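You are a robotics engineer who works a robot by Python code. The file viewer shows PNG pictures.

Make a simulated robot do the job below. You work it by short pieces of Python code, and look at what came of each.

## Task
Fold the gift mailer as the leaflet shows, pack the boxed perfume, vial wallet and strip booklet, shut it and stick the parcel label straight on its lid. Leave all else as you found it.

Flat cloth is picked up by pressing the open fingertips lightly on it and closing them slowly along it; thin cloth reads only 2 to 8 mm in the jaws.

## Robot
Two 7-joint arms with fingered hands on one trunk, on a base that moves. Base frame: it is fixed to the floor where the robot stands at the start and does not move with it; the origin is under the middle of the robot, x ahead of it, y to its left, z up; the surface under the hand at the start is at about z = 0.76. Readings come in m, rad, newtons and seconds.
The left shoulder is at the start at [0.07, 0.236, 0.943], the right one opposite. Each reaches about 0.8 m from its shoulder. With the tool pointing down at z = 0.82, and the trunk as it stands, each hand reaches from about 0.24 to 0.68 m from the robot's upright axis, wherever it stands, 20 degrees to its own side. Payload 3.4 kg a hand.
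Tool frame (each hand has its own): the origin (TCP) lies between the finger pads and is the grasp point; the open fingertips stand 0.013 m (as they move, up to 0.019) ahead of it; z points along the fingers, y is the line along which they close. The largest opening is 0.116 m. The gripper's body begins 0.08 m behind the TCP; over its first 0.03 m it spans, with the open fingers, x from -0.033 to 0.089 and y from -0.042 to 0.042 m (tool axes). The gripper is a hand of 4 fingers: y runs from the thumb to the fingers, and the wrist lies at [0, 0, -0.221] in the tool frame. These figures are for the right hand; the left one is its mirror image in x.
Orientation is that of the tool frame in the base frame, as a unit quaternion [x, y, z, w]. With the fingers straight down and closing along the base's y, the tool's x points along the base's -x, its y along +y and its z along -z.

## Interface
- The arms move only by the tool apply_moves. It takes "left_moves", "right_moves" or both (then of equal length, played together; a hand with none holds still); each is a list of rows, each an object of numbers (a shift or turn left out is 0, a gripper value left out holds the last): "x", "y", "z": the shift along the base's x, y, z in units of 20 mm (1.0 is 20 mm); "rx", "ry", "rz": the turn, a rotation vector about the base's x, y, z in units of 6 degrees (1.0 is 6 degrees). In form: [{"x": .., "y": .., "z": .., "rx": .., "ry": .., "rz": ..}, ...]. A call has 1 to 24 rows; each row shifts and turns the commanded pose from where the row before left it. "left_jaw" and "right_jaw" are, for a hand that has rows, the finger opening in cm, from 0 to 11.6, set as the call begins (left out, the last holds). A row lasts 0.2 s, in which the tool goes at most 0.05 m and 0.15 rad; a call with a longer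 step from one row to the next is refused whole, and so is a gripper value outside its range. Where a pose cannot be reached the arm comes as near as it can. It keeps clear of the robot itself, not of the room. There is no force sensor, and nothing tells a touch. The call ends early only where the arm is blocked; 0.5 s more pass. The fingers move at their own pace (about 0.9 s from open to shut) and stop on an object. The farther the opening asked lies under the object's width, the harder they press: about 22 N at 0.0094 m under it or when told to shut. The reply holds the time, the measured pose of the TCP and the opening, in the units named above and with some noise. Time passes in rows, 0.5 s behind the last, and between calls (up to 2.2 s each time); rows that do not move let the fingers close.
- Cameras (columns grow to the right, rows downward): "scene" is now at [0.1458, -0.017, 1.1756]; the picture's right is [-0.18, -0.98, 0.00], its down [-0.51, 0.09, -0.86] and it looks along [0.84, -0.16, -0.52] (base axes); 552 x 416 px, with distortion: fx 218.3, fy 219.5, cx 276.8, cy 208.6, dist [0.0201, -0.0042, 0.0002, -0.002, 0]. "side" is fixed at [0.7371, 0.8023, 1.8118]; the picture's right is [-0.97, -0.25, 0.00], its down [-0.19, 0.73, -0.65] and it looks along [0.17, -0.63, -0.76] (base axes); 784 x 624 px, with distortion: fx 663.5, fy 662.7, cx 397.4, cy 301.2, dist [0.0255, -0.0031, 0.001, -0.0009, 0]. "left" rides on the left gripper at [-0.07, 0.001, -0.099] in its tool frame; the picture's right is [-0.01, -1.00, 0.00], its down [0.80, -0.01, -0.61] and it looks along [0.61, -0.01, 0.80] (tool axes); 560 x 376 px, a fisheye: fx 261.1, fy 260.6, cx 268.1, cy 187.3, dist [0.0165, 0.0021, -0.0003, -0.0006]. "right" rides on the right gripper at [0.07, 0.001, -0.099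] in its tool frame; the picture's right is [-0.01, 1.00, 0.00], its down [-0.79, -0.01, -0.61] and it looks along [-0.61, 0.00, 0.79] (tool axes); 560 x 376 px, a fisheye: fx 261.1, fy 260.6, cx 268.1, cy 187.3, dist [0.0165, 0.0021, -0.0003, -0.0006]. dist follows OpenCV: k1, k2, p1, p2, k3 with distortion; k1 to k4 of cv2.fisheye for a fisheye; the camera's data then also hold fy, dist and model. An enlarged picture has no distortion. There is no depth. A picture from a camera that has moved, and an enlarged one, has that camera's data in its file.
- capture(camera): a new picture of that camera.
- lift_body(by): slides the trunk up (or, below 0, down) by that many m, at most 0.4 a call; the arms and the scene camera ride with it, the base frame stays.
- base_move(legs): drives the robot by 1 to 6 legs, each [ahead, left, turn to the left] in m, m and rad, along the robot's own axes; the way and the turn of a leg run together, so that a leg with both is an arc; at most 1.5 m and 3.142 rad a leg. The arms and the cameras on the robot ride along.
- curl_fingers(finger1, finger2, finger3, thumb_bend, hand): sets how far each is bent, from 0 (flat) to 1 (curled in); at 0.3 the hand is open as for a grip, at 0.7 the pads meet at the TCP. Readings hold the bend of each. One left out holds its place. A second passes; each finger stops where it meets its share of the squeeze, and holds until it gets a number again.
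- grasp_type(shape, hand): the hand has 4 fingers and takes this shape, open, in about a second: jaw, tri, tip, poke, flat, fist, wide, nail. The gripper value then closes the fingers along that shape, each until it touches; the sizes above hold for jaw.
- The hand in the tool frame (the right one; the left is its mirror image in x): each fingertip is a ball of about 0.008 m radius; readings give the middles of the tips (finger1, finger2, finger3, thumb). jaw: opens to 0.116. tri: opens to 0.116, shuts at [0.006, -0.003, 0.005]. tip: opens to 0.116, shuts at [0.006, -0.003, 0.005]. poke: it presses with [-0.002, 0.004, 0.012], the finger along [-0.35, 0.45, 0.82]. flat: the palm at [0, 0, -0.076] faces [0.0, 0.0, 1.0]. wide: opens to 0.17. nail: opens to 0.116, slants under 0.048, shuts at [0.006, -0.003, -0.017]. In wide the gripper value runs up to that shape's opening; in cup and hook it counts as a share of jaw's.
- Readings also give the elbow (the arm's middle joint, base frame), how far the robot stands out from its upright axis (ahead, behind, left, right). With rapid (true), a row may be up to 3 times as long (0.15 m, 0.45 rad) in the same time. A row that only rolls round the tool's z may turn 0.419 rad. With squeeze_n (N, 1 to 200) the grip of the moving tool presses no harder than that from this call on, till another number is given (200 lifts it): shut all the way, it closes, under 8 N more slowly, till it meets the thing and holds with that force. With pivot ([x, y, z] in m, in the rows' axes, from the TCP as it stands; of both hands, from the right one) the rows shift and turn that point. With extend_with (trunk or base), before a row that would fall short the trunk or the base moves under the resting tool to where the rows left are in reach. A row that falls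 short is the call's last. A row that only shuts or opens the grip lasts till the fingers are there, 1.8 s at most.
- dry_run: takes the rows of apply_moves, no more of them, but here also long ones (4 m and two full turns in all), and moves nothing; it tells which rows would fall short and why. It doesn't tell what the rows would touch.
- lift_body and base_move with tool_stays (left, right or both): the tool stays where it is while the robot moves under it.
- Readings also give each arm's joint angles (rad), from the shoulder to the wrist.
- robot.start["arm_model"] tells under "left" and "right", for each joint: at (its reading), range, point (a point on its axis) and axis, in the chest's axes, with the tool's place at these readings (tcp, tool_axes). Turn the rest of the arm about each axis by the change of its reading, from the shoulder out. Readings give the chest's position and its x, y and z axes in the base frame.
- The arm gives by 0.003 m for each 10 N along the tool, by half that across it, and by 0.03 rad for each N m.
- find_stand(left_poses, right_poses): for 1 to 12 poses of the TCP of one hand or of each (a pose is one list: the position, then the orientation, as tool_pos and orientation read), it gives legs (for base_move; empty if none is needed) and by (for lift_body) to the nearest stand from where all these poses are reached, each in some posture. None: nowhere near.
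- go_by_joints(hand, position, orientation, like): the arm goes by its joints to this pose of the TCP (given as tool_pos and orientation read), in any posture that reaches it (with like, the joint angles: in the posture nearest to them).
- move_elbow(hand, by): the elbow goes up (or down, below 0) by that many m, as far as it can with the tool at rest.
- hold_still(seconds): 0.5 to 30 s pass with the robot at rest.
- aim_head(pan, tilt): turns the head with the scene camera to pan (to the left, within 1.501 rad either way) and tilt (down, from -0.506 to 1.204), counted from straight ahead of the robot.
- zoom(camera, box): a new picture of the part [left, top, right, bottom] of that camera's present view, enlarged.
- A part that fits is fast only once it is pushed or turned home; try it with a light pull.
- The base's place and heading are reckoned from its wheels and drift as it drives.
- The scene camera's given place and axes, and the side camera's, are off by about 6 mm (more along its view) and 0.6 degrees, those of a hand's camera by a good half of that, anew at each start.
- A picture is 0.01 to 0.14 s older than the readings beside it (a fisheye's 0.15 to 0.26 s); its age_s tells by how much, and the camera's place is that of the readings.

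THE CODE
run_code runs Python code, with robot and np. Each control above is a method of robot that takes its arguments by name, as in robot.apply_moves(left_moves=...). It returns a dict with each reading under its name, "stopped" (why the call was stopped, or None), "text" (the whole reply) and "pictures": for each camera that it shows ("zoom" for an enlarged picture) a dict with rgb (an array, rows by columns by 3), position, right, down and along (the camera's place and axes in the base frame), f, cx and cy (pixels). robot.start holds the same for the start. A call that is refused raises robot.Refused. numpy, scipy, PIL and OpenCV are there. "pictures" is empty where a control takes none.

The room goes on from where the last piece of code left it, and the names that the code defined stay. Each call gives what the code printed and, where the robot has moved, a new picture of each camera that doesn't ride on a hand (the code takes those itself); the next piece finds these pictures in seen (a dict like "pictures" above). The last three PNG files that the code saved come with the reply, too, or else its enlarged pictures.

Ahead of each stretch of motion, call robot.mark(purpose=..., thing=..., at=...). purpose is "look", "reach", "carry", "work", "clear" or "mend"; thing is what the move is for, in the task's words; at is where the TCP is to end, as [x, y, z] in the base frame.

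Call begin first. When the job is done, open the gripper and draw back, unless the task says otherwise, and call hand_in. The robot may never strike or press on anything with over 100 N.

Request:
begin()

```text
The code runs in /workdir/runs/start0.
clock: 0.0
left_tool_pos: [0.3741, 0.4202, 0.9148]
left_orientation: [-0.001, 1.0, 0.0, -0.001]
left_width: 0.1158
left_shape: jaw
left_bend: [0.3, 0.3, 0.3, 0.3]
left_fingertips: [[-0.0193, 0.0665, 0.0058], [0.0194, 0.0655, 0.0046], [0.0194, -0.0663, 0.0045], [-0.0195, -0.0658, 0.0056]]
left_joint angles: [0.133, 2.016, 0.175, 1.805, 2.082, -1.751, 1.861]
left_elbow: [0.0793, 0.482, 1.0673]
right_tool_pos: [0.4636, -0.3387, 0.9835]
right_orientation: [0.0, 1.0, -0.001, -0.001]
right_width: 0.1158
right_shape: jaw
right_bend: [0.3, 0.3, 0.3, 0.3]
right_fingertips: [[0.0192, 0.0664, 0.0047], [-0.0185, 0.0661, 0.0058], [-0.0187, -0.0658, 0.0052], [0.019, -0.066, 0.0046]]
right_joint angles: [2.34, 0.927, -1.833, 1.375, 1.957, -2.011, -1.098]
right_elbow: [0.2091, -0.4408, 1.0702]
trunk travel left (down, up): [-0.45, 0.49]
robot x, y, heading: [0.0027, 0.0002, 0.0]
stands out: [0.512, 0.263, 0.552, 0.505]
chest position: [0.0011, 0.0002, 0.9437]
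chest axes: [[1.0, 0.0, -0.002], [0.0, 1.0, -0.0003], [0.002, 0.0003, 1.0]]
head pan, tilt: [-0.183, 0.541]
at 0 s; pictures: scene, side
```

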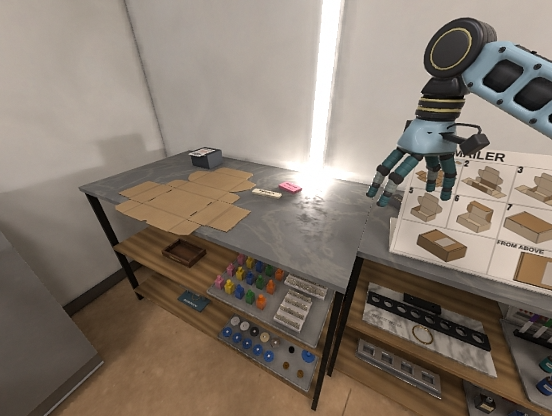

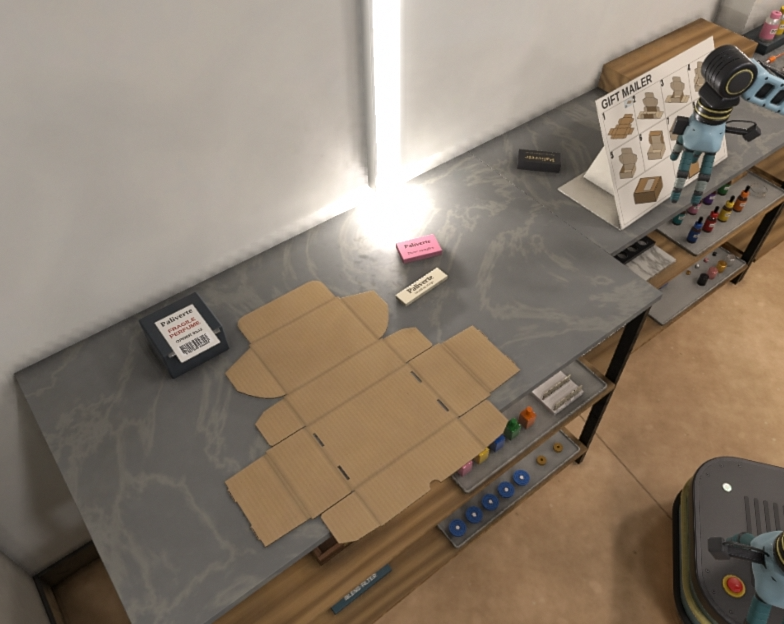

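```python
import numpy as np, cv2
from PIL import Image
print(robot.start.keys())
for k,v in robot.start['pictures'].items():
    print(k,{a:(b if a!='rgb' else b.shape) for a,b in v.items()})
print(robot.start['arm_model'])
def save(r,name,key='zoom'):
    p=r['pictures'][key]; Image.fromarray(p['rgb']).save(name); return p
r=robot.zoom(camera='side',box=[570,20,770,240]); p=save(r,'a.png'); print({a:(b if a!='rgb' else b.shape) for a,b in p.items()})
r=robot.zoom(camera='scene',box=[380,140,552,300]); save(r,'b.png')
r=robot.zoom(camera='side',box=[200,260,540,560]); save(r,'c.png')
```

```text
dict_keys(['stopped', 'text', 'clock', 'left_tool_pos', 'left_orientation', 'left_width', 'left_shape', 'left_bend', 'left_fingertips', 'left_joint angles', 'left_elbow', 'right_tool_pos', 'right_orientation', 'right_width', 'right_shape', 'right_bend', 'right_fingertips', 'right_joint angles', 'right_elbow', 'trunk travel left (down, up)', 'robot x, y, heading', 'stands out', 'chest position', 'chest axes', 'head pan, tilt', 'pictures', 'arm_model'])
scene {'position': array([ 0.1458, -0.017 ,  1.1756]), 'right': array([-1.815e-01, -9.834e-01,  6.000e-04]), 'down': array([-0.5082,  0.0932, -0.8562]), 'along': array([ 0.8419, -0.1557, -0.5167]), 'f': 218.3, 'cx': 276.8, 'cy': 208.6, 'fy': 219.5, 'dist': array([ 0.0201, -0.0042,  0.0002, -0.002 ,  0.    ]), 'model': 'radial', 'age_s': 0.029, 'rgb': (416, 552, 3)}
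right {'position': array([ 0.3938, -0.3382,  1.0822]), 'right': array([ 0.0098,  1.    , -0.0019]), 'down': array([ 0.7949, -0.0065,  0.6067]), 'along': array([ 0.6067, -0.0075, -0.7949]), 'f': 261.1, 'cx': 268.1, 'cy': 187.3, 'fy': 260.6, 'dist': array([ 0.0165,  0.0021, -0.0003, -0.0006]), 'model': 'fisheye', 'age_s': 0.185, 'rgb': (376, 560, 3)}
left {'position': array([0.4458, 0.4205, 1.0125]), 'right': array([ 1.e-02, -1.e+00,  2.e-04]), 'down': array([-0.7948, -0.0078,  0.6069]), 'along': array([-0.6068, -0.0062, -0.7948]), 'f': 261.1, 'cx': 268.1, 'cy': 187.3, 'fy': 260.6, 'dist': array([ 0.0165,  0.0021, -0.0003, -0.0006]), 'model': 'fisheye', 'age_s': 0.215, 'rgb': (376, 560, 3)}
side {'position': array([0.7371, 0.8023, 1.8118]), 'right': array([-0.9671, -0.2545,  0.    ]), 'down': array([-0.1924,  0.7313, -0.6544]), 'along': array([ 0.1665, -0.6329, -0.7562]), 'f': 663.5, 'cx': 397.4, 'cy': 301.2, 'fy': 662.7, 'dist': array([ 0.0255, -0.0031,  0.001 , -0.0009,  0.    ]), 'model': 'radial', 'age_s': 0.065, 'rgb': (624, 784, 3)}
{'left': {'at': [0.13317, 2.01655, 0.17418, 1.80397, 2.08235, -1.74987, 1.86122], 'range': [[-1.15192, 2.96706], [-0.40143, 2.56563], [-2.56563, 2.56563], [0.03491, 2.51327], [-2.86234, 2.86234], [-2.00713, 2.00713], [-3.00197, 3.00197]], 'point': [[0.0681, 0.1689, 0.0003], [0.0681, 0.2358, 0.0003], [0.0633, 0.3099, 0.0354], [0.0796, 0.4804, 0.1255], [0.1758, 0.4778, 0.1569], [0.3703, 0.4198, 0.1942], [0.3705, 0.4198, 0.1392]], 'axis': [[0.0, -1.0, -0.0003], [0.9909, 0.0, 0.1347], [0.0581, -0.9021, -0.4275], [0.2914, 0.4249, -0.8571], [-0.9424, 0.2811, -0.181], [-0.2857, -0.9583, -0.001], [-0.0032, -0.0001, 1.0]], 'slides': [False, False, False, False, False, False, False], 'tcp': [0.371, 0.4198, -0.0272], 'tool_axes': [[-1.0, -0.0008, -0.0032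], [-0.0008, 1.0, 0.0001], [0.0032, 0.0001, -1.0]]}, 'right': {'at': [2.34084, 0.92764, -1.8326, 1.37497, 1.95599, -2.01114, -1.09834], 'range': [[-1.15192, 2.96706], [-0.40143, 2.56563], [-2.56563, 2.56563], [0.03491, 2.51327], [-2.86234, 2.86234], [-2.00713, 2.00713], [-3.00197, 3.00197]], 'point': [[0.0681, -0.1694, 0.0002], [0.0681, -0.2363, 0.0002], [0.1033, -0.302, 0.0345], [0.2067, -0.4386, 0.1247], [0.2927, -0.4243, 0.1761], [0.4586, -0.3392, 0.2645], [0.4588, -0.3392, 0.2095]], 'axis': [[0.0, -1.0, -0.0003], [0.6976, 0.0002, -0.7165], [0.4297, -0.8003, 0.4182], [-0.5255, 0.155, 0.8366], [0.8039, 0.4124, 0.4286], [0.4556, -0.8902, 0.0019], [0.0032, -0.0005, -1.0]], 'slides': [False, False, False, False, False, False, False], 'tcp': [0.4593, -0.3393, 0.0431], 'tool_axes': [[-1.0, -0.0007, -0.0032], [-0.0007, 1.0, -0.0005], [0.0032, -0.0005, -1.0]]}}
{'position': array([0.7371, 0.8023, 1.8118]), 'right': array([-0.9671, -0.2545,  0.    ]), 'down': array([-0.1924,  0.7313, -0.6544]), 'along': array([ 0.1665, -0.6329, -0.7562]), 'f': 1905.6, 'cx': -366.3, 'cy': 805.0, 'age_s': 0.065, 'rgb': (630, 784, 3)}
at 0 s; pictures: a.png, b.png, c.png
```

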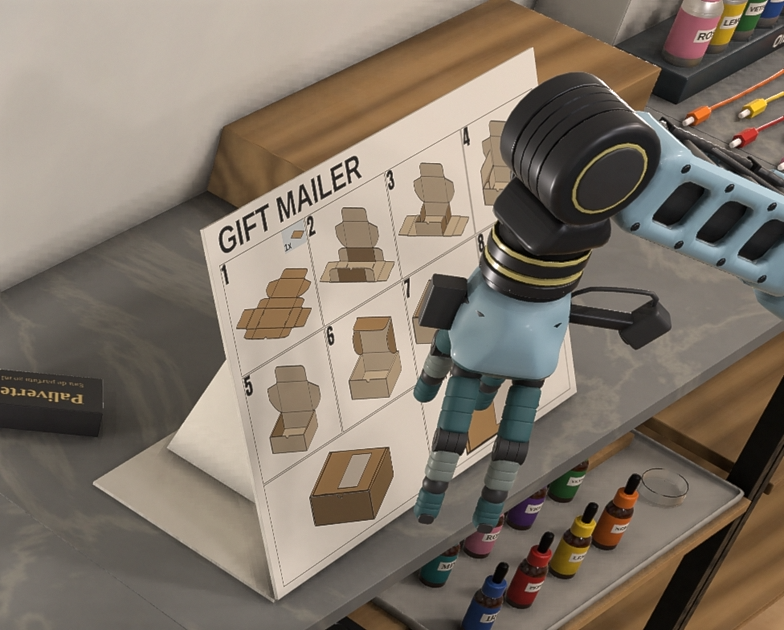

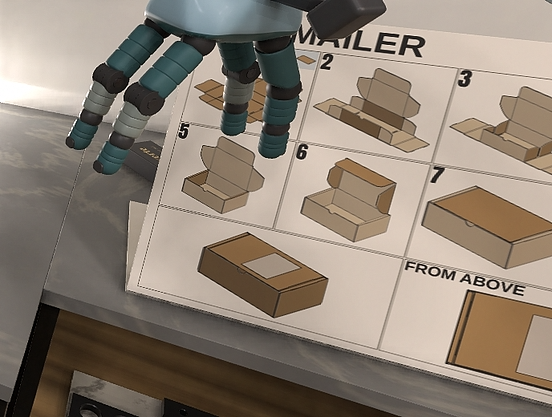

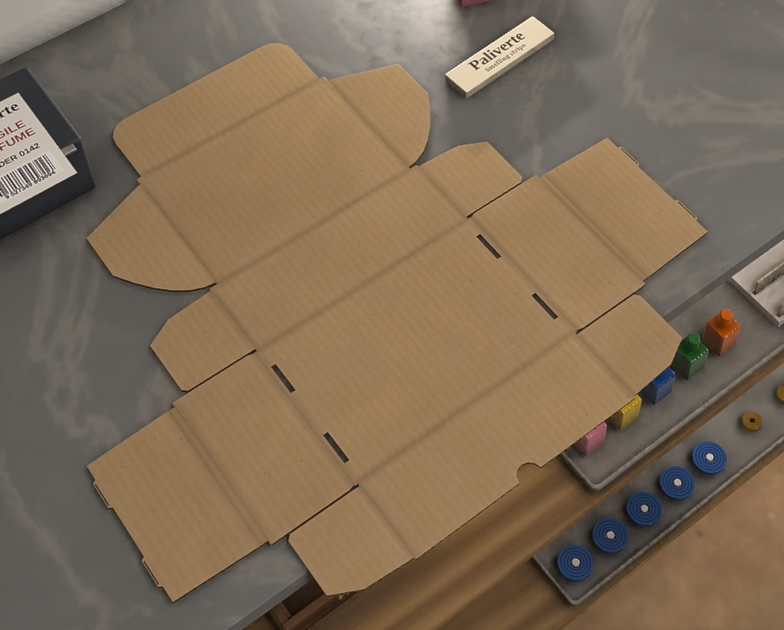

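```python
r=robot.capture(camera='right'); save(r,'a.png','right')
r=robot.capture(camera='left'); save(r,'b.png','left')
r=robot.zoom(camera='scene',box=[100,130,320,260]); save(r,'c.png')
```

```text
at 0 s; pictures: a.png, b.png, c.png
```

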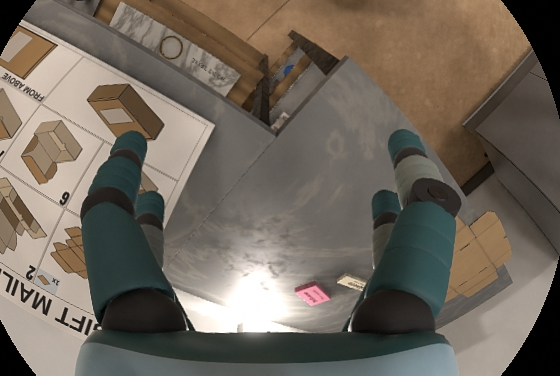

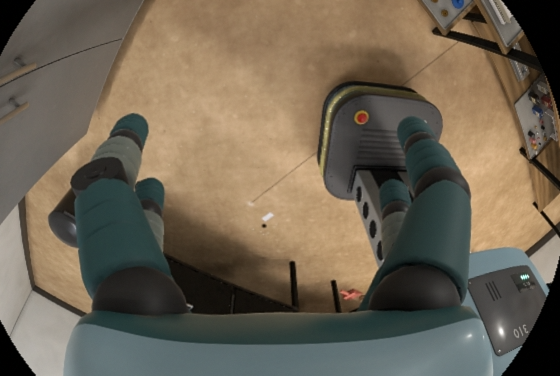

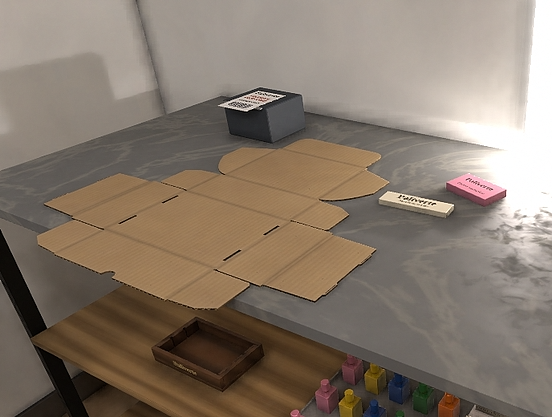

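```python
robot.mark(purpose='look',thing='leaflet',at=[0.4636,-0.3387,0.9835])
r=robot.aim_head(pan=-0.9,tilt=0.5)
print(r['text'])
p=save(r,'a.png','scene')
```

```text
clock: 1.5
left_tool_pos: [0.3741, 0.4199, 0.9146]
left_orientation: [-0.001, 1.0, 0.0, -0.001]
left_width: 0.1158
left_shape: jaw
left_bend: [0.3, 0.3, 0.3, 0.3]
left_fingertips: [[-0.0193, 0.0665, 0.0058], [0.0194, 0.0655, 0.0046], [0.0194, -0.0663, 0.0045], [-0.0195, -0.0658, 0.0056]]
left_joint angles: [0.131, 2.018, 0.175, 1.805, 2.084, -1.749, 1.862]
left_elbow: [0.08, 0.4819, 1.0677]
right_tool_pos: [0.4635, -0.3387, 0.9837]
right_orientation: [0.0, 1.0, -0.001, -0.001]
right_width: 0.1158
right_shape: jaw
right_bend: [0.3, 0.3, 0.3, 0.3]
right_fingertips: [[0.0192, 0.0664, 0.0047], [-0.0185, 0.0661, 0.0058], [-0.0187, -0.0658, 0.0052], [0.019, -0.066, 0.0046]]
right_joint angles: [2.34, 0.927, -1.833, 1.374, 1.957, -2.012, -1.1]
right_elbow: [0.2091, -0.4408, 1.0702]
trunk travel left (down, up): [-0.45, 0.49]
robot x, y, heading: [0.0027, 0.0002, 0.0]
stands out: [0.512, 0.263, 0.552, 0.505]
chest position: [0.0011, 0.0001, 0.9437]
chest axes: [[1.0, 0.0, -0.002], [0.0, 1.0, -0.0002], [0.002, 0.0002, 1.0]]
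head pan, tilt: [-0.899, 0.497]
Traceback (most recent call last):
  File "code3", line 4, in <module>
    p=save(r,'a.png','scene')
  File "code1", line 8, in save
    p=r['pictures'][key]; Image.fromarray(p['rgb']).save(name); return p
      ~~~~~~~~~~~~~^^^^^
KeyError: 'scene'
at 1 s; pictures: scene, side
```

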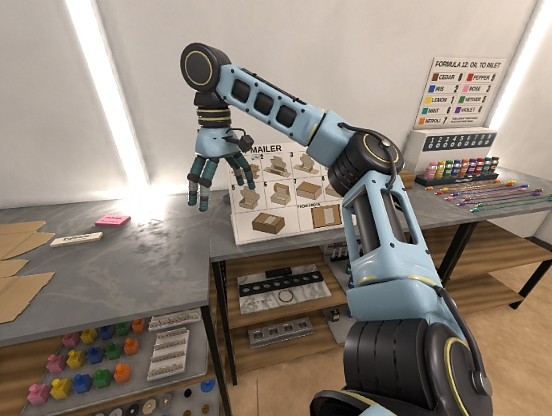

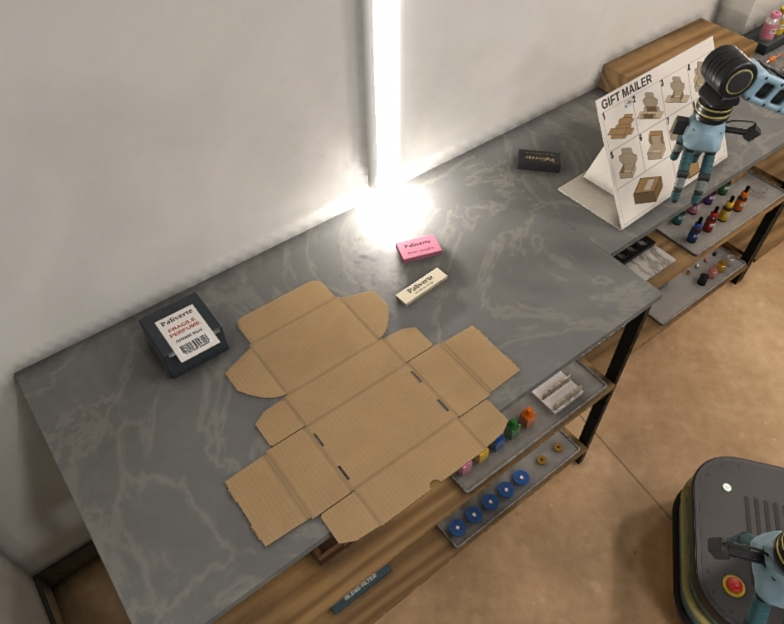

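```python
def Z(cam,box,name):
    r=robot.zoom(camera=cam,box=[int(b) for b in box]); return save(r,name)
Z('scene',[225,140,355,245],'a.png')
Z('scene',[255,148,345,212],'b.png')
Z('scene',[255,185,345,249],'c.png')
```

```text
at 1 s; pictures: a.png, b.png, c.png
```

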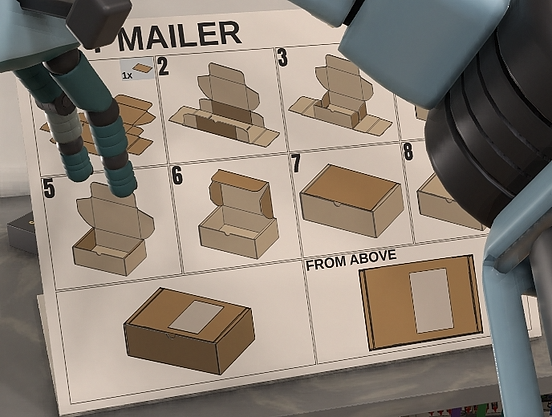

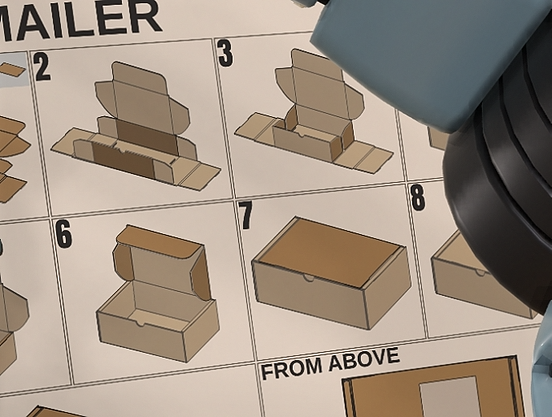

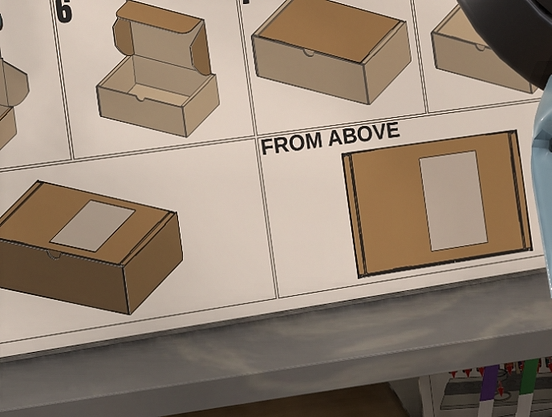

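```python
def ray(p,u,v):
    u=np.atleast_1d(np.array(u,float)); v=np.atleast_1d(np.array(v,float))
    K=np.array([[p['f'],0,p['cx']],[0,p.get('fy',p['f']),p['cy']],[0,0,1.]])
    pts=np.stack([u,v],-1).reshape(-1,1,2)
    m=p.get('model')
    if m=='fisheye': n=cv2.fisheye.undistortPoints(pts,K,np.array(p['dist'],float))
    elif m=='radial': n=cv2.undistortPoints(pts,K,np.array(p['dist'],float))
    else: n=cv2.undistortPoints(pts,K,None)
    n=n.reshape(-1,2)
    d=n[:,:1]*np.array(p['right'])+n[:,1:]*np.array(p['down'])+np.array(p['along'])
    return d/np.linalg.norm(d,axis=1,keepdims=True)
def onz(p,uv,z):
    uv=np.array(uv,float).reshape(-1,2)
    d=ray(p,uv[:,0],uv[:,1]); o=np.array(p['position'])
    t=(z-o[2])/d[:,2]
    return o+d*t[:,None]
def proj(p,P):
    P=np.array(P,float).reshape(-1,3)-np.array(p['position'])
    c=np.stack([P@np.array(p['right']),P@np.array(p['down']),P@np.array(p['along'])],-1)
    K=np.array([[p['f'],0,p['cx']],[0,p.get('fy',p['f']),p['cy']],[0,0,1.]])
    m=p.get('model')
    if m=='fisheye':
        r=np.hypot(c[:,0],c[:,1]); th=np.arctan2(r,c[:,2]); k=p['dist']
        td=th*(1+k[0]*th**2+k[1]*th**4+k[2]*th**6+k[3]*th**8)
        s=td/np.maximum(r,1e-9)
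        return np.stack([K[0,0]*c[:,0]*s+K[0,2],K[1,1]*c[:,1]*s+K[1,2]],-1)
    d=np.array(p['dist'],float) if m=='radial' else np.zeros(5)
    return cv2.projectPoints(c.reshape(-1,1,3),np.zeros(3),np.zeros(3),K,d)[0].reshape(-1,2)
def tri(obs):
    A=np.zeros((3,3)); b=np.zeros(3); L=[]
    for p,uv in obs:
        d=ray(p,uv[0],uv[1])[0]; o=np.array(p['position']); M=np.eye(3)-np.outer(d,d); A+=M; b+=M@o; L.append((M,o))
    x=np.linalg.solve(A,b)
    return x,[round(float(np.linalg.norm(M@(x-o))),4) for M,o in L]
np.set_printoptions(precision=4,suppress=True,linewidth=160)
pS0=Z('side',[200,260,540,560],'a.png')
def ortho(p,org,ex,ey,w,h,z,res=0.001):
    # picture: right=ex, up=ey, org is the centre
    ex=np.array(ex,float);ey=np.array(ey,float)
    W=int(w/res);H=int(h/res)
    a,b=np.meshgrid((np.arange(W)-W/2)*res,(H/2-np.arange(H))*res)
    P=np.array([org[0],org[1],z])+a[...,None]*ex+b[...,None]*ey
    uv=proj(p,P.reshape(-1,3)).reshape(H,W,2).astype(np.float32)
    return cv2.remap(p['rgb'],uv[...,0],uv[...,1],cv2.INTER_CUBIC)
pts={'base_fl':(355,487),'base_fr':(580,331),'base_br':(470,216),'base_bl':(253,352),'tabLfront':(173,601),'tabLback':(87,467),'tabRback':(610,138),'tabRfront':(708,231),'notch':(528,464),'lidL':(139,181),'lidR':(325,79)}
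for k,v in pts.items(): print(k,onz(pS0,v,0.763))
side0=seen['side']
print(onz(side0,[(15,373),(660,296),(200,618),(600,90),(612,251),(133,623)],0.76))
sc0=robot.start['pictures']['scene']
print(onz(sc0,[(79,187),(347,288)],0.76))
print(tri([(sc0,(347,288)),(side0,(660,296))]))
```

```text
base_fl [[0.9332 0.3507 0.763 ]]
base_fr [[0.7879 0.1651 0.763 ]]
base_br [[0.9094 0.0715 0.763 ]]
base_bl [[1.0535 0.2562 0.763 ]]
tabLfront [[1.0387 0.4725 0.763 ]]
tabLback [[1.1465 0.3892 0.763 ]]
tabRback [[ 0.8017 -0.0519  0.763 ]]
tabRfront [[0.6956 0.0325 0.763 ]]
notch [[0.8044 0.2965 0.763 ]]
lidL [[1.2195 0.1115 0.763 ]]
lidR [[ 1.0903 -0.054   0.763 ]]
[[ 1.6254  0.2811  0.76  ]
 [ 0.4379 -0.233   0.76  ]
 [ 1.0926  0.5934  0.76  ]
 [ 0.609  -1.0062  0.76  ]
 [ 0.5418 -0.3444  0.76  ]
 [ 1.1843  0.6237  0.76  ]]
[[ 1.1532  0.6625  0.76  ]
 [ 0.4482 -0.2375  0.76  ]]
(array([ 0.4404, -0.2302,  0.7672]), [0.0033, 0.0033])
at 1 s; pictures: a.png
```

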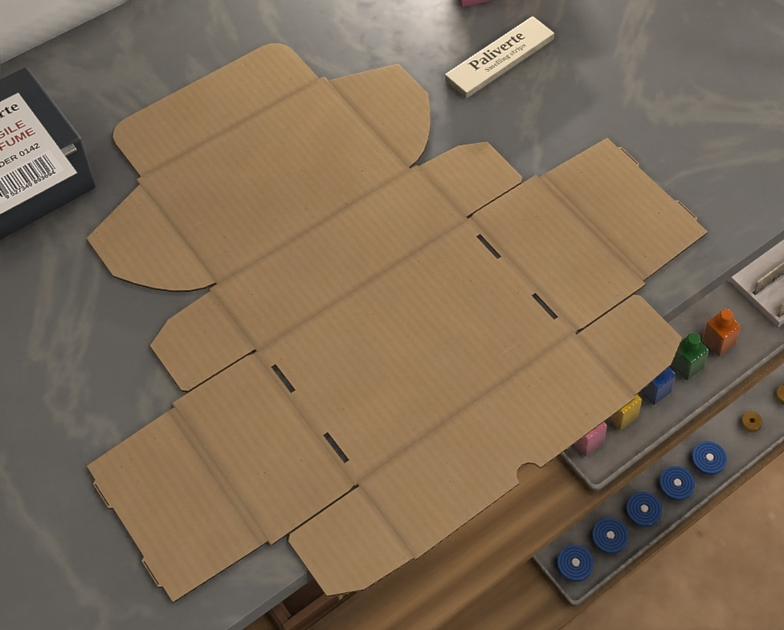

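```python
th=-0.664
F=np.array([np.cos(th),np.sin(th),0]); Lf=np.array([-np.sin(th),np.cos(th),0])
C=np.array([0.921,0.2109,0.763])
def gridimg(im,w,h,res,step=0.05,off=(0,0)):
    im=im.copy();H,W=im.shape[:2]
    for a in np.arange(-2,2,step):
        x=int(round(W/2+(a-off[0])/res))
        if 0<=x<W: cv2.line(im,(x,0),(x,12),(255,0,0),1); cv2.putText(im,'%d'%round(a*1000),(x-12,24),0,0.35,(255,255,0),1)
        y=int(round(H/2-(a-off[1])/res))
        if 0<=y<H: cv2.line(im,(0,y),(12,y),(255,0,0),1); cv2.putText(im,'%d'%round(a*1000),(14,y+4),0,0.35,(255,255,0),1)
    return im
im=ortho(pS0,C+F*0.11,-Lf,F,0.64,0.60,0.763,0.0006)
Image.fromarray(gridimg(im,0.64,0.6,0.0006,off=(0,0.11))).save('a.png'); print(im.shape)
im=ortho(side0,C+F*0.11-Lf*0.35,-Lf,F,1.9,1.2,0.763,0.0018)
Image.fromarray(gridimg(im,0,0,0.0018,step=0.1,off=(0.35,0.11))).save('b.png')
Z('side',[130,280,240,390],'c.png')
```

```text
(1000, 1066, 3)
at 1 s; pictures: a.png, b.png, c.png
```

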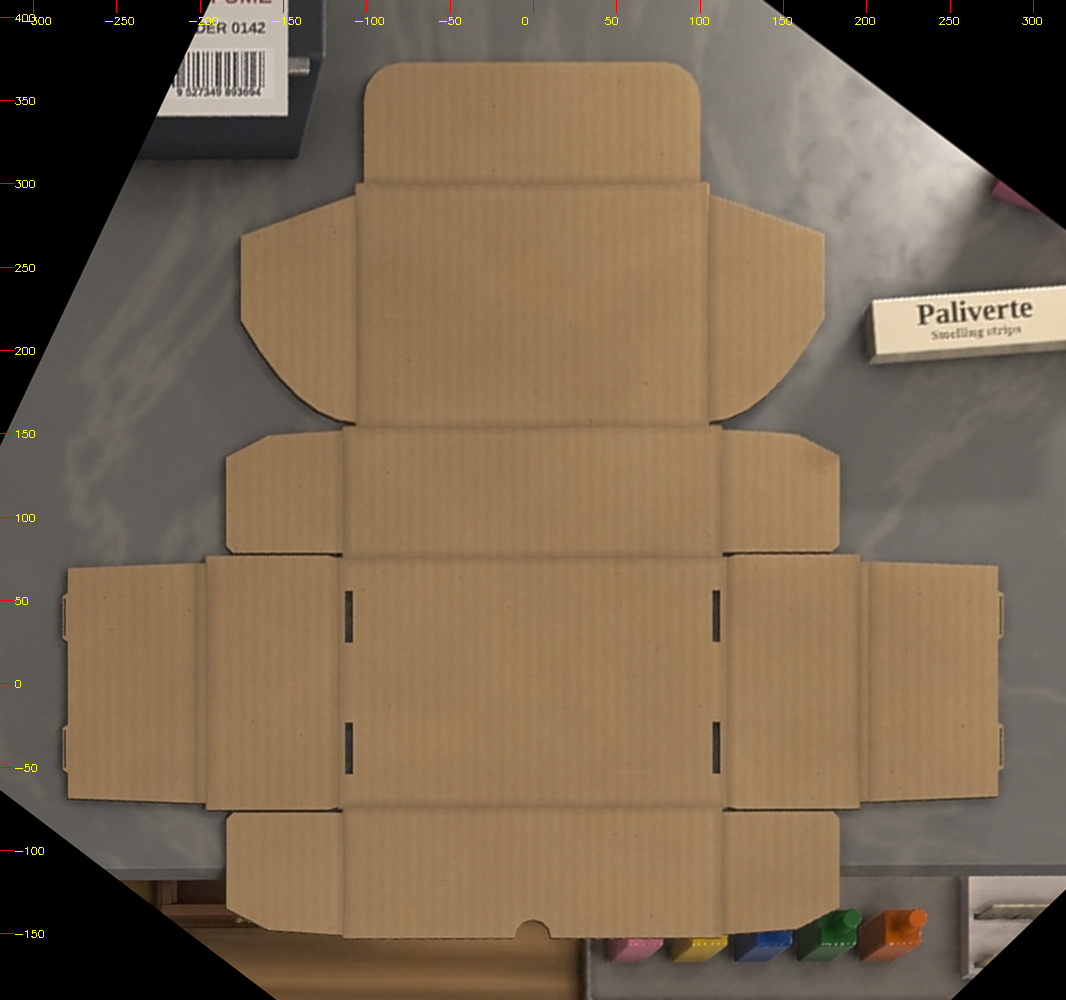

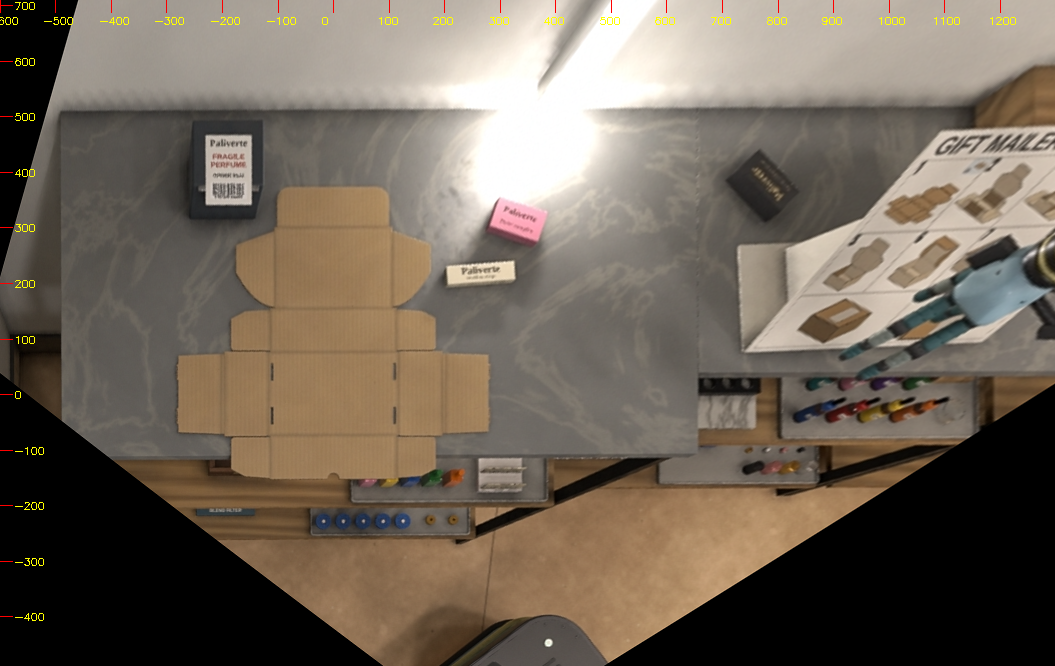

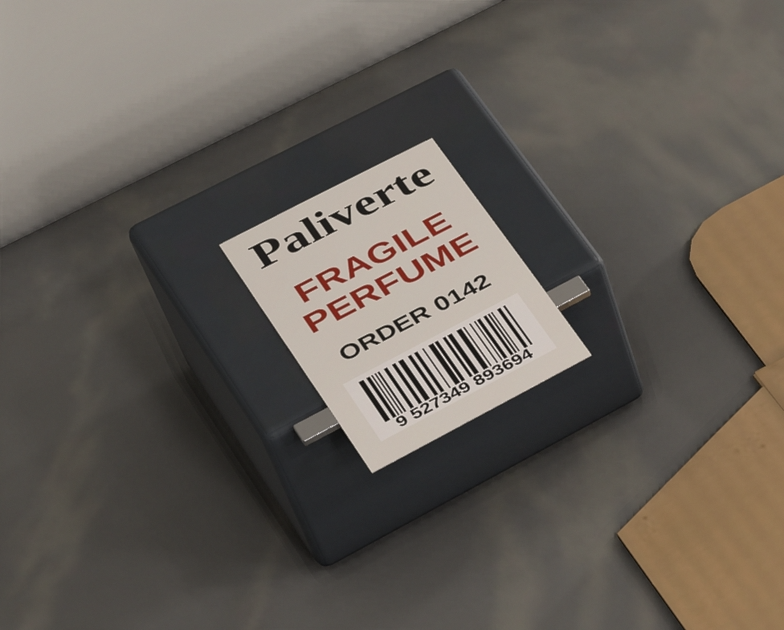

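```python
Z('side',[215,440,345,545],'a.png')
Z('side',[370,220,470,320],'b.png')
Z('side',[650,90,780,210],'c.png')
```

```text
at 1 s; pictures: a.png, b.png, c.png
```

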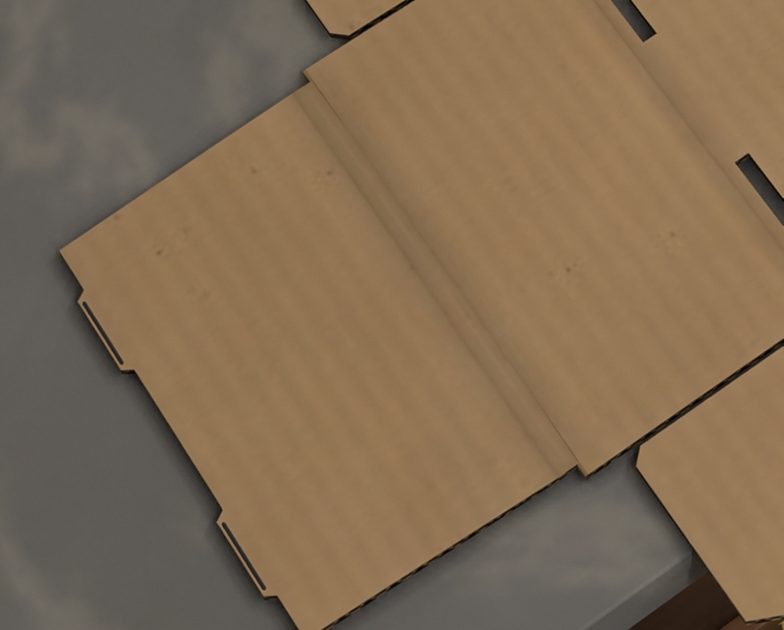

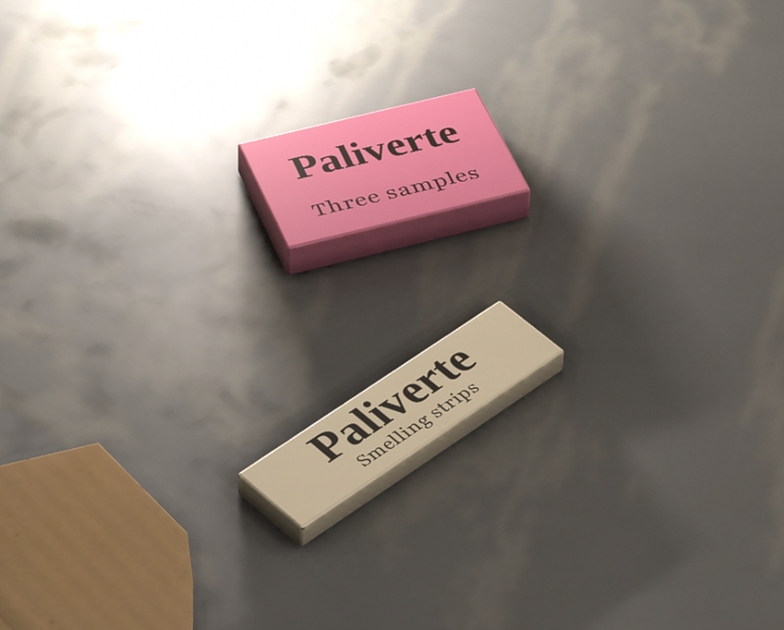

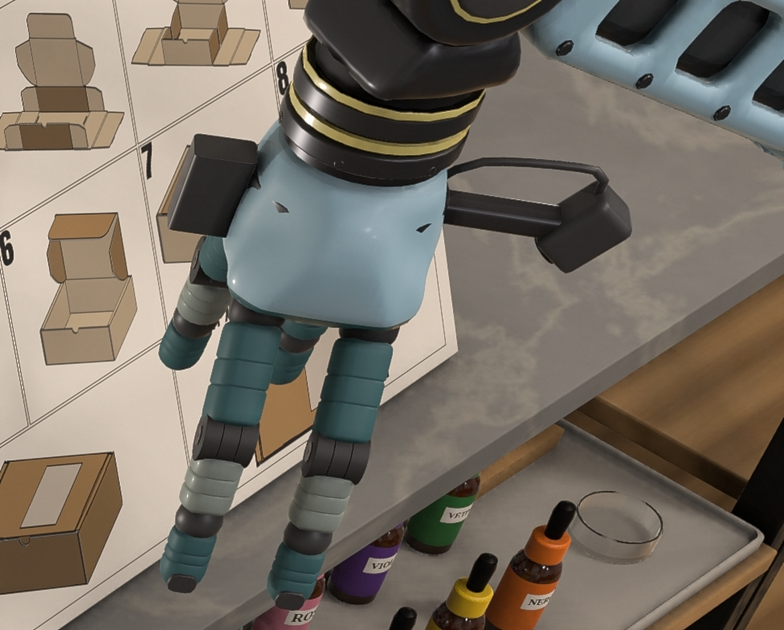

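```python
Z('side',[490,120,600,210],'a.png')
Z('scene',[0,220,130,330],'b.png')
Z('scene',[170,110,280,220],'c.png')
```

```text
at 1 s; pictures: a.png, b.png, c.png
```

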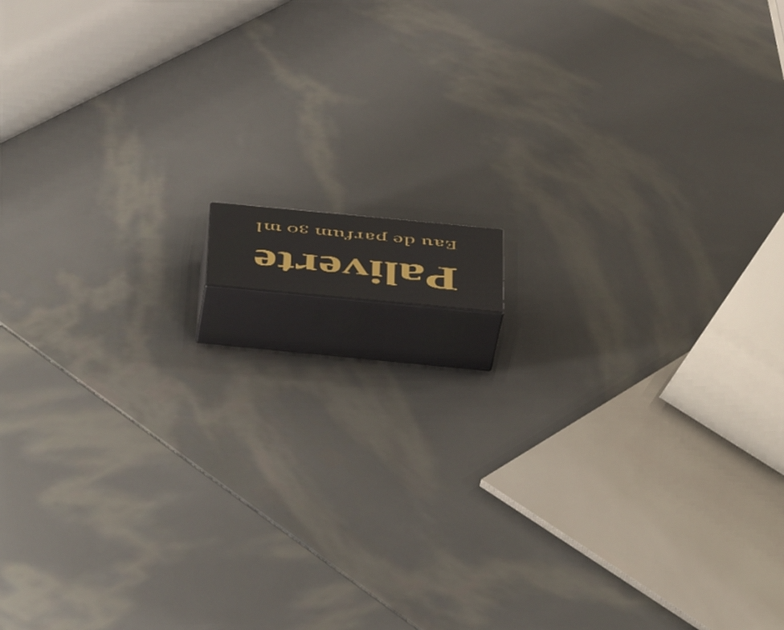

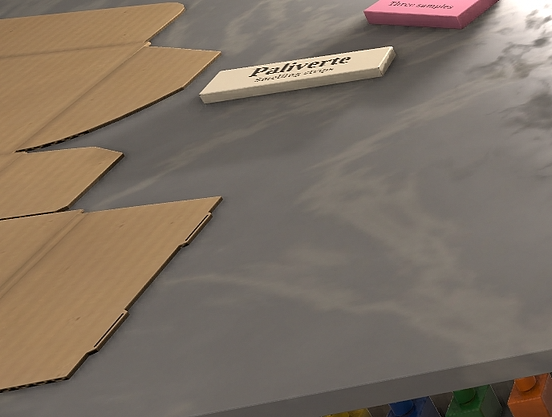

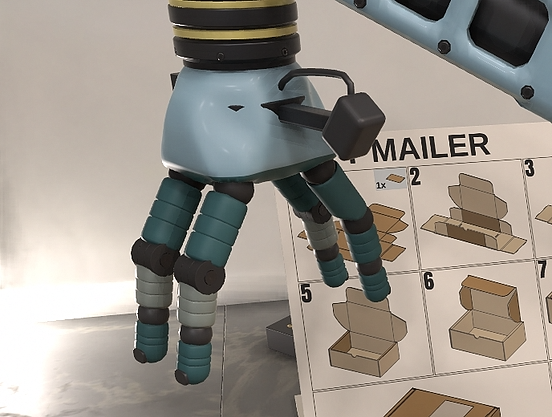

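```python
import time,datetime
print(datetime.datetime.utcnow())
from scipy.spatial.transform import Rotation as Rot
S=robot.start
def toolT(r,h): return np.array(r[h+'_tool_pos']),Rot.from_quat(r[h+'_orientation']).as_matrix()
rr=robot.capture(camera='right'); pr=rr['pictures']['right']
print([k for k in rr.keys()])
P,R=toolT(rr,'right')
def onplane(p,uv,o,n):
    uv=np.array(uv,float).reshape(-1,2); d=ray(p,uv[:,0],uv[:,1]); c=np.array(p['position'])
    t=((np.array(o)-c)@n)/(d@n); return c+d*t[:,None]
# side view of the fingers in the plane x=0.019
def planeview(p,o,ex,ey,w,h,res):
    W=int(w/res);H=int(h/res)
    a,b=np.meshgrid((np.arange(W)-W/2)*res,(H/2-np.arange(H))*res)
    Q=np.array(o)+a[...,None]*ex+b[...,None]*ey
    uv=proj(p,Q.reshape(-1,3)).reshape(H,W,2).astype(np.float32)
    return cv2.remap(p['rgb'],uv[...,0],uv[...,1],cv2.INTER_CUBIC)
im=planeview(pr,P+R@np.array([0.019,0,-0.04]),R[:,1],R[:,2],0.2,0.14,0.0002)
Image.fromarray(gridimg(im,0,0,0.0002,step=0.01,off=(0,-0.04))).save('a.png')
ps=Z('scene',[170,110,280,220],'c.png')
im=planeview(ps,P+R@np.array([0.019,0,-0.10]),-R[:,1],-R[:,2],0.22,0.28,0.0003)
Image.fromarray(gridimg(im,0,0,0.0003,step=0.02,off=(0,0.1))).save('b.png')
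ps=Z('side',[650,30,784,220],'c.png')
im=planeview(ps,P+R@np.array([0.0,0.0,-0.10]),R[:,0],-R[:,2],0.24,0.40,0.0004)
Image.fromarray(gridimg(im,0,0,0.0004,step=0.02,off=(0,0.1))).save('c.png')
```

```text
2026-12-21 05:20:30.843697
['stopped', 'text', 'taken', 'pictures']
Traceback (most recent call last):
  File "code9", line 8, in <module>
    P,R=toolT(rr,'right')
        ~~~~~^^^^^^^^^^^^
  File "code9", line 5, in toolT
    def toolT(r,h): return np.array(r[h+'_tool_pos']),Rot.from_quat(r[h+'_orientation']).as_matrix()
                                    ~^^^^^^^^^^^^^^^
KeyError: 'right_tool_pos'
at 1 s; pictures: none, as the robot has not moved
```

```python
print(rr['text'], rr['taken'])
P,R=toolT(S,'right')
def onplane(p,uv,o,n):
    uv=np.array(uv,float).reshape(-1,2); d=ray(p,uv[:,0],uv[:,1]); c=np.array(p['position'])
    t=((np.array(o)-c)@n)/(d@n); return c+d*t[:,None]
def planeview(p,o,ex,ey,w,h,res):
    W=int(w/res);H=int(h/res)
    a,b=np.meshgrid((np.arange(W)-W/2)*res,(H/2-np.arange(H))*res)
    Q=np.array(o)+a[...,None]*ex+b[...,None]*ey
    uv=proj(p,Q.reshape(-1,3)).reshape(H,W,2).astype(np.float32)
    return cv2.remap(p['rgb'],uv[...,0],uv[...,1],cv2.INTER_CUBIC)
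im=planeview(pr,P+R@np.array([0.019,0,-0.04]),R[:,1],R[:,2],0.2,0.14,0.0002)
Image.fromarray(gridimg(im,0,0,0.0002,step=0.01,off=(0,-0.04))).save('a.png')
ps=Z('scene',[150,30,300,220],'c.png')
im=planeview(ps,P+R@np.array([0.019,0,-0.10]),-R[:,1],-R[:,2],0.22,0.28,0.0003)
Image.fromarray(gridimg(im,0,0,0.0003,step=0.02,off=(0,0.1))).save('b.png')
ps=Z('side',[650,30,784,220],'c.png')
im=planeview(ps,P+R@np.array([0.0,0.0,-0.10]),R[:,0],-R[:,2],0.24,0.40,0.0004)
Image.fromarray(gridimg(im,0,0,0.0004,step=0.02,off=(0,0.1))).save('c.png')
```

```text
taken
at 1 s; pictures: a.png, b.png, c.png
```

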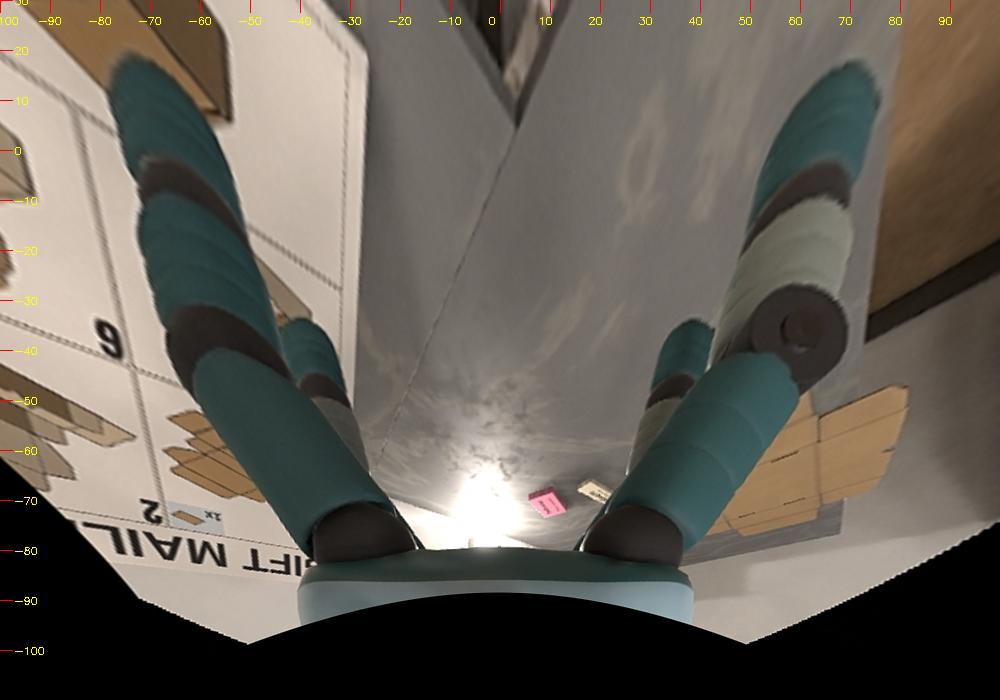

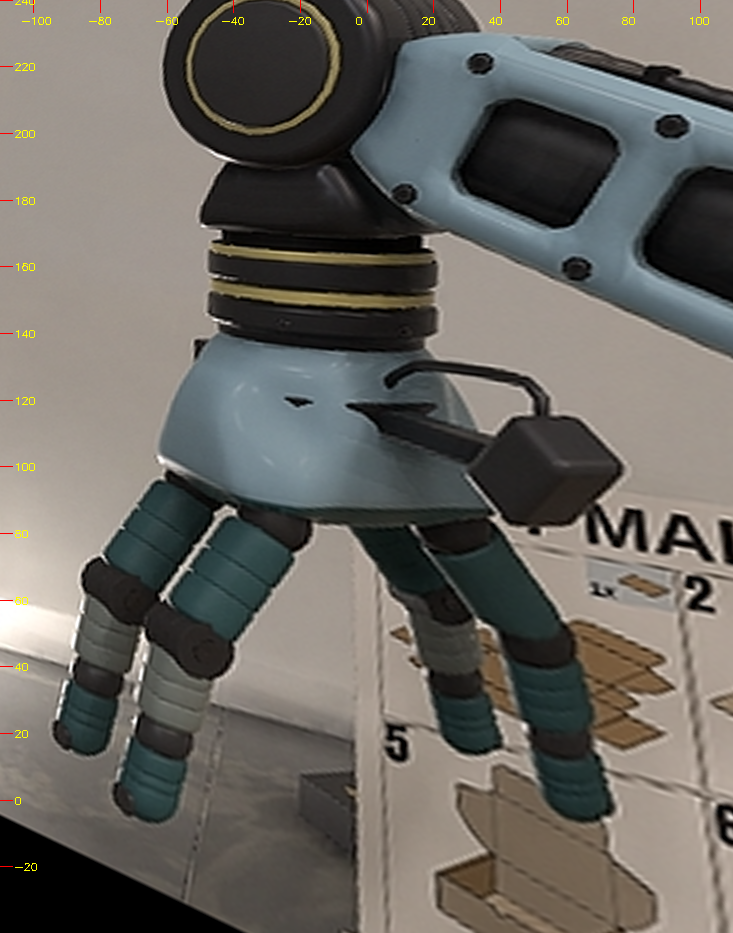

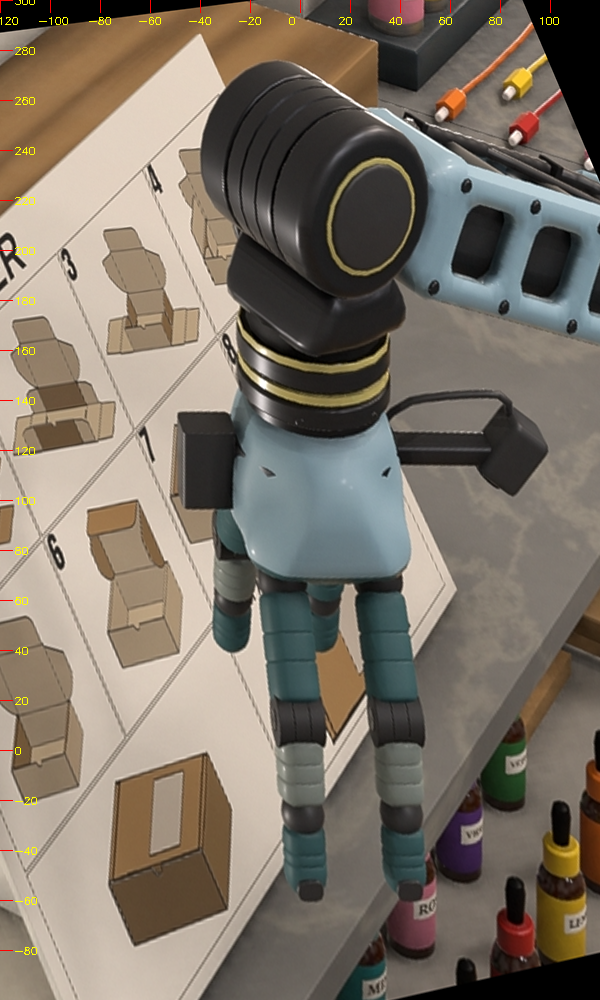

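```python
U=-Lf.copy(); V=F.copy(); Wv=np.array([0,0,1.])
def tob(P,C=C):
    P=np.array(P,float).reshape(-1,3)-np.array([C[0],C[1],0.]); return np.stack([P@U,P@V,P[:,2]],-1)
pl=robot.capture(camera='left')['pictures']['left']
print('cab',tob(onz(sc0,[(103,362),(30,416)],0.0)), onz(sc0,[(103,362),(30,416)],0.0))
print('cab L',tob(onz(pl,[(143,0),(120,40),(97,88),(82,160)],0.0)))
print('legs',tob(onz(sc0,[(140,299),(314,409)],0.0)),tob(onz(side0,[(580,463)],0.0)))
im=ortho(pl,[0.2,0.4],U,V,2.4,2.4,0.0,0.003); Image.fromarray(gridimg(im,0,0,0.003,step=0.2,off=tob([0.2,0.4,0])[0,:2])).save('a.png')
im=ortho(sc0,C-0.3*V,U,V,2.4,2.4,0.0,0.003); Image.fromarray(gridimg(im,0,0,0.003,step=0.2,off=(0,-0.3))).save('b.png')
Z('left',[0,0,280,260],'c.png')
print(tri([(pl,(362,117)),(side0,(733,585))]))
```

```text
cab [[-0.3248 -0.3794  0.    ]
 [-0.377  -0.6222  0.    ]] [[0.8224 0.7005 0.    ]
 [0.6633 0.8912 0.    ]]
cab L [[-0.306  -0.7094  0.    ]
 [-0.3133 -0.8974  0.    ]
 [-0.3249 -1.1473  0.    ]
 [-0.2821 -1.5856  0.    ]]
legs [[-0.4927 -0.0806  0.    ]
 [ 0.63   -0.0816  0.    ]] [[ 0.6435 -0.0961  0.    ]]
(array([ 0.0442,  0.0117, -0.0035]), [0.0083, 0.0083])
at 1 s; pictures: a.png, b.png, c.png
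```

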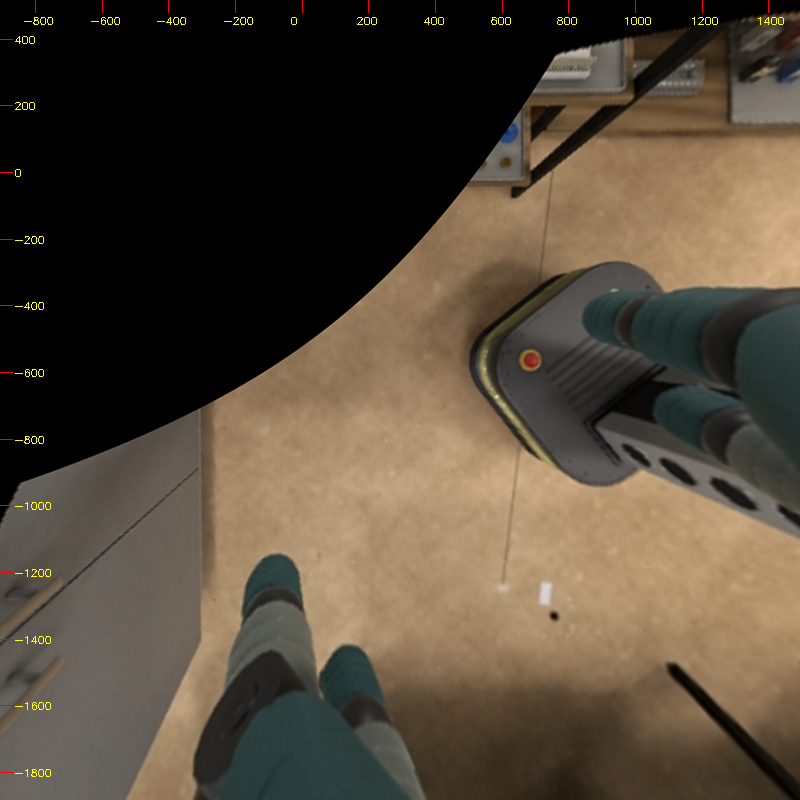

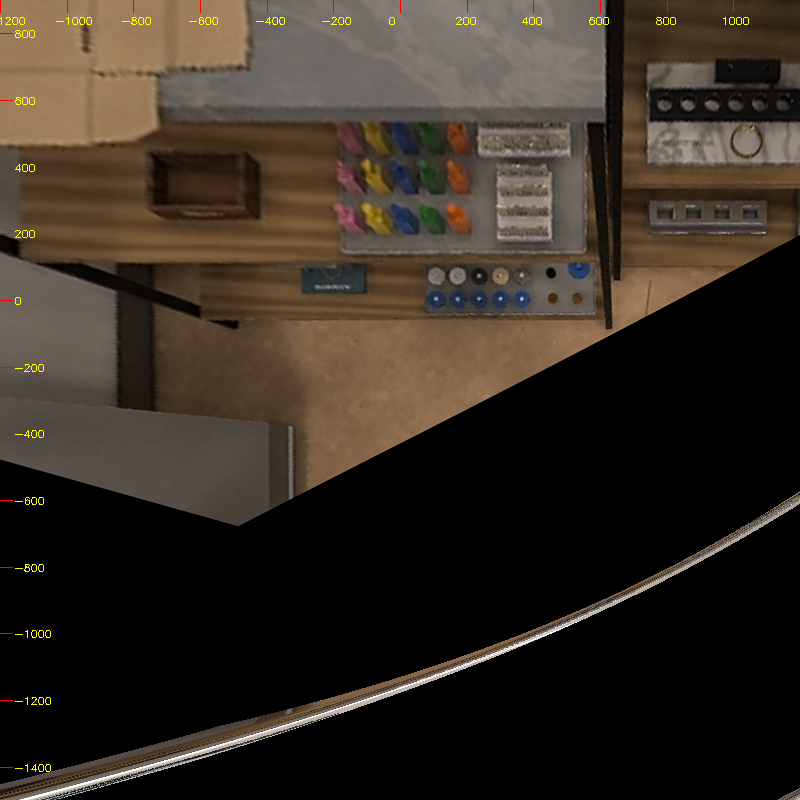

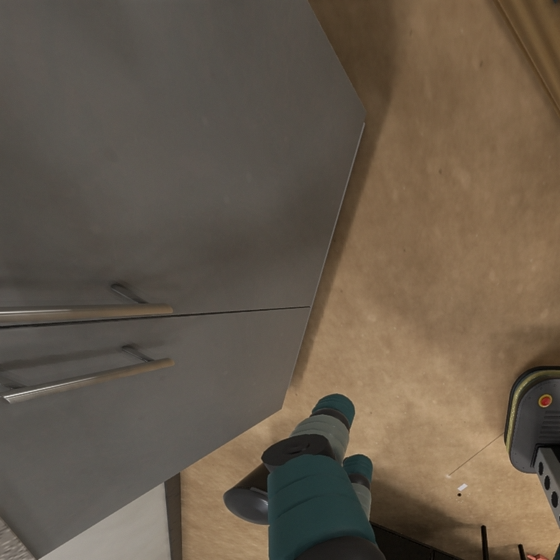

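```python
robot.mark(purpose='look',thing='cabinet beside the work place',at=[0.4636,-0.3387,0.9835])
r=robot.aim_head(pan=0.85,tilt=0.45)
scL=robot.capture(camera='scene')['pictures']['scene']
```

```text
at 4 s; pictures: scene, side
```

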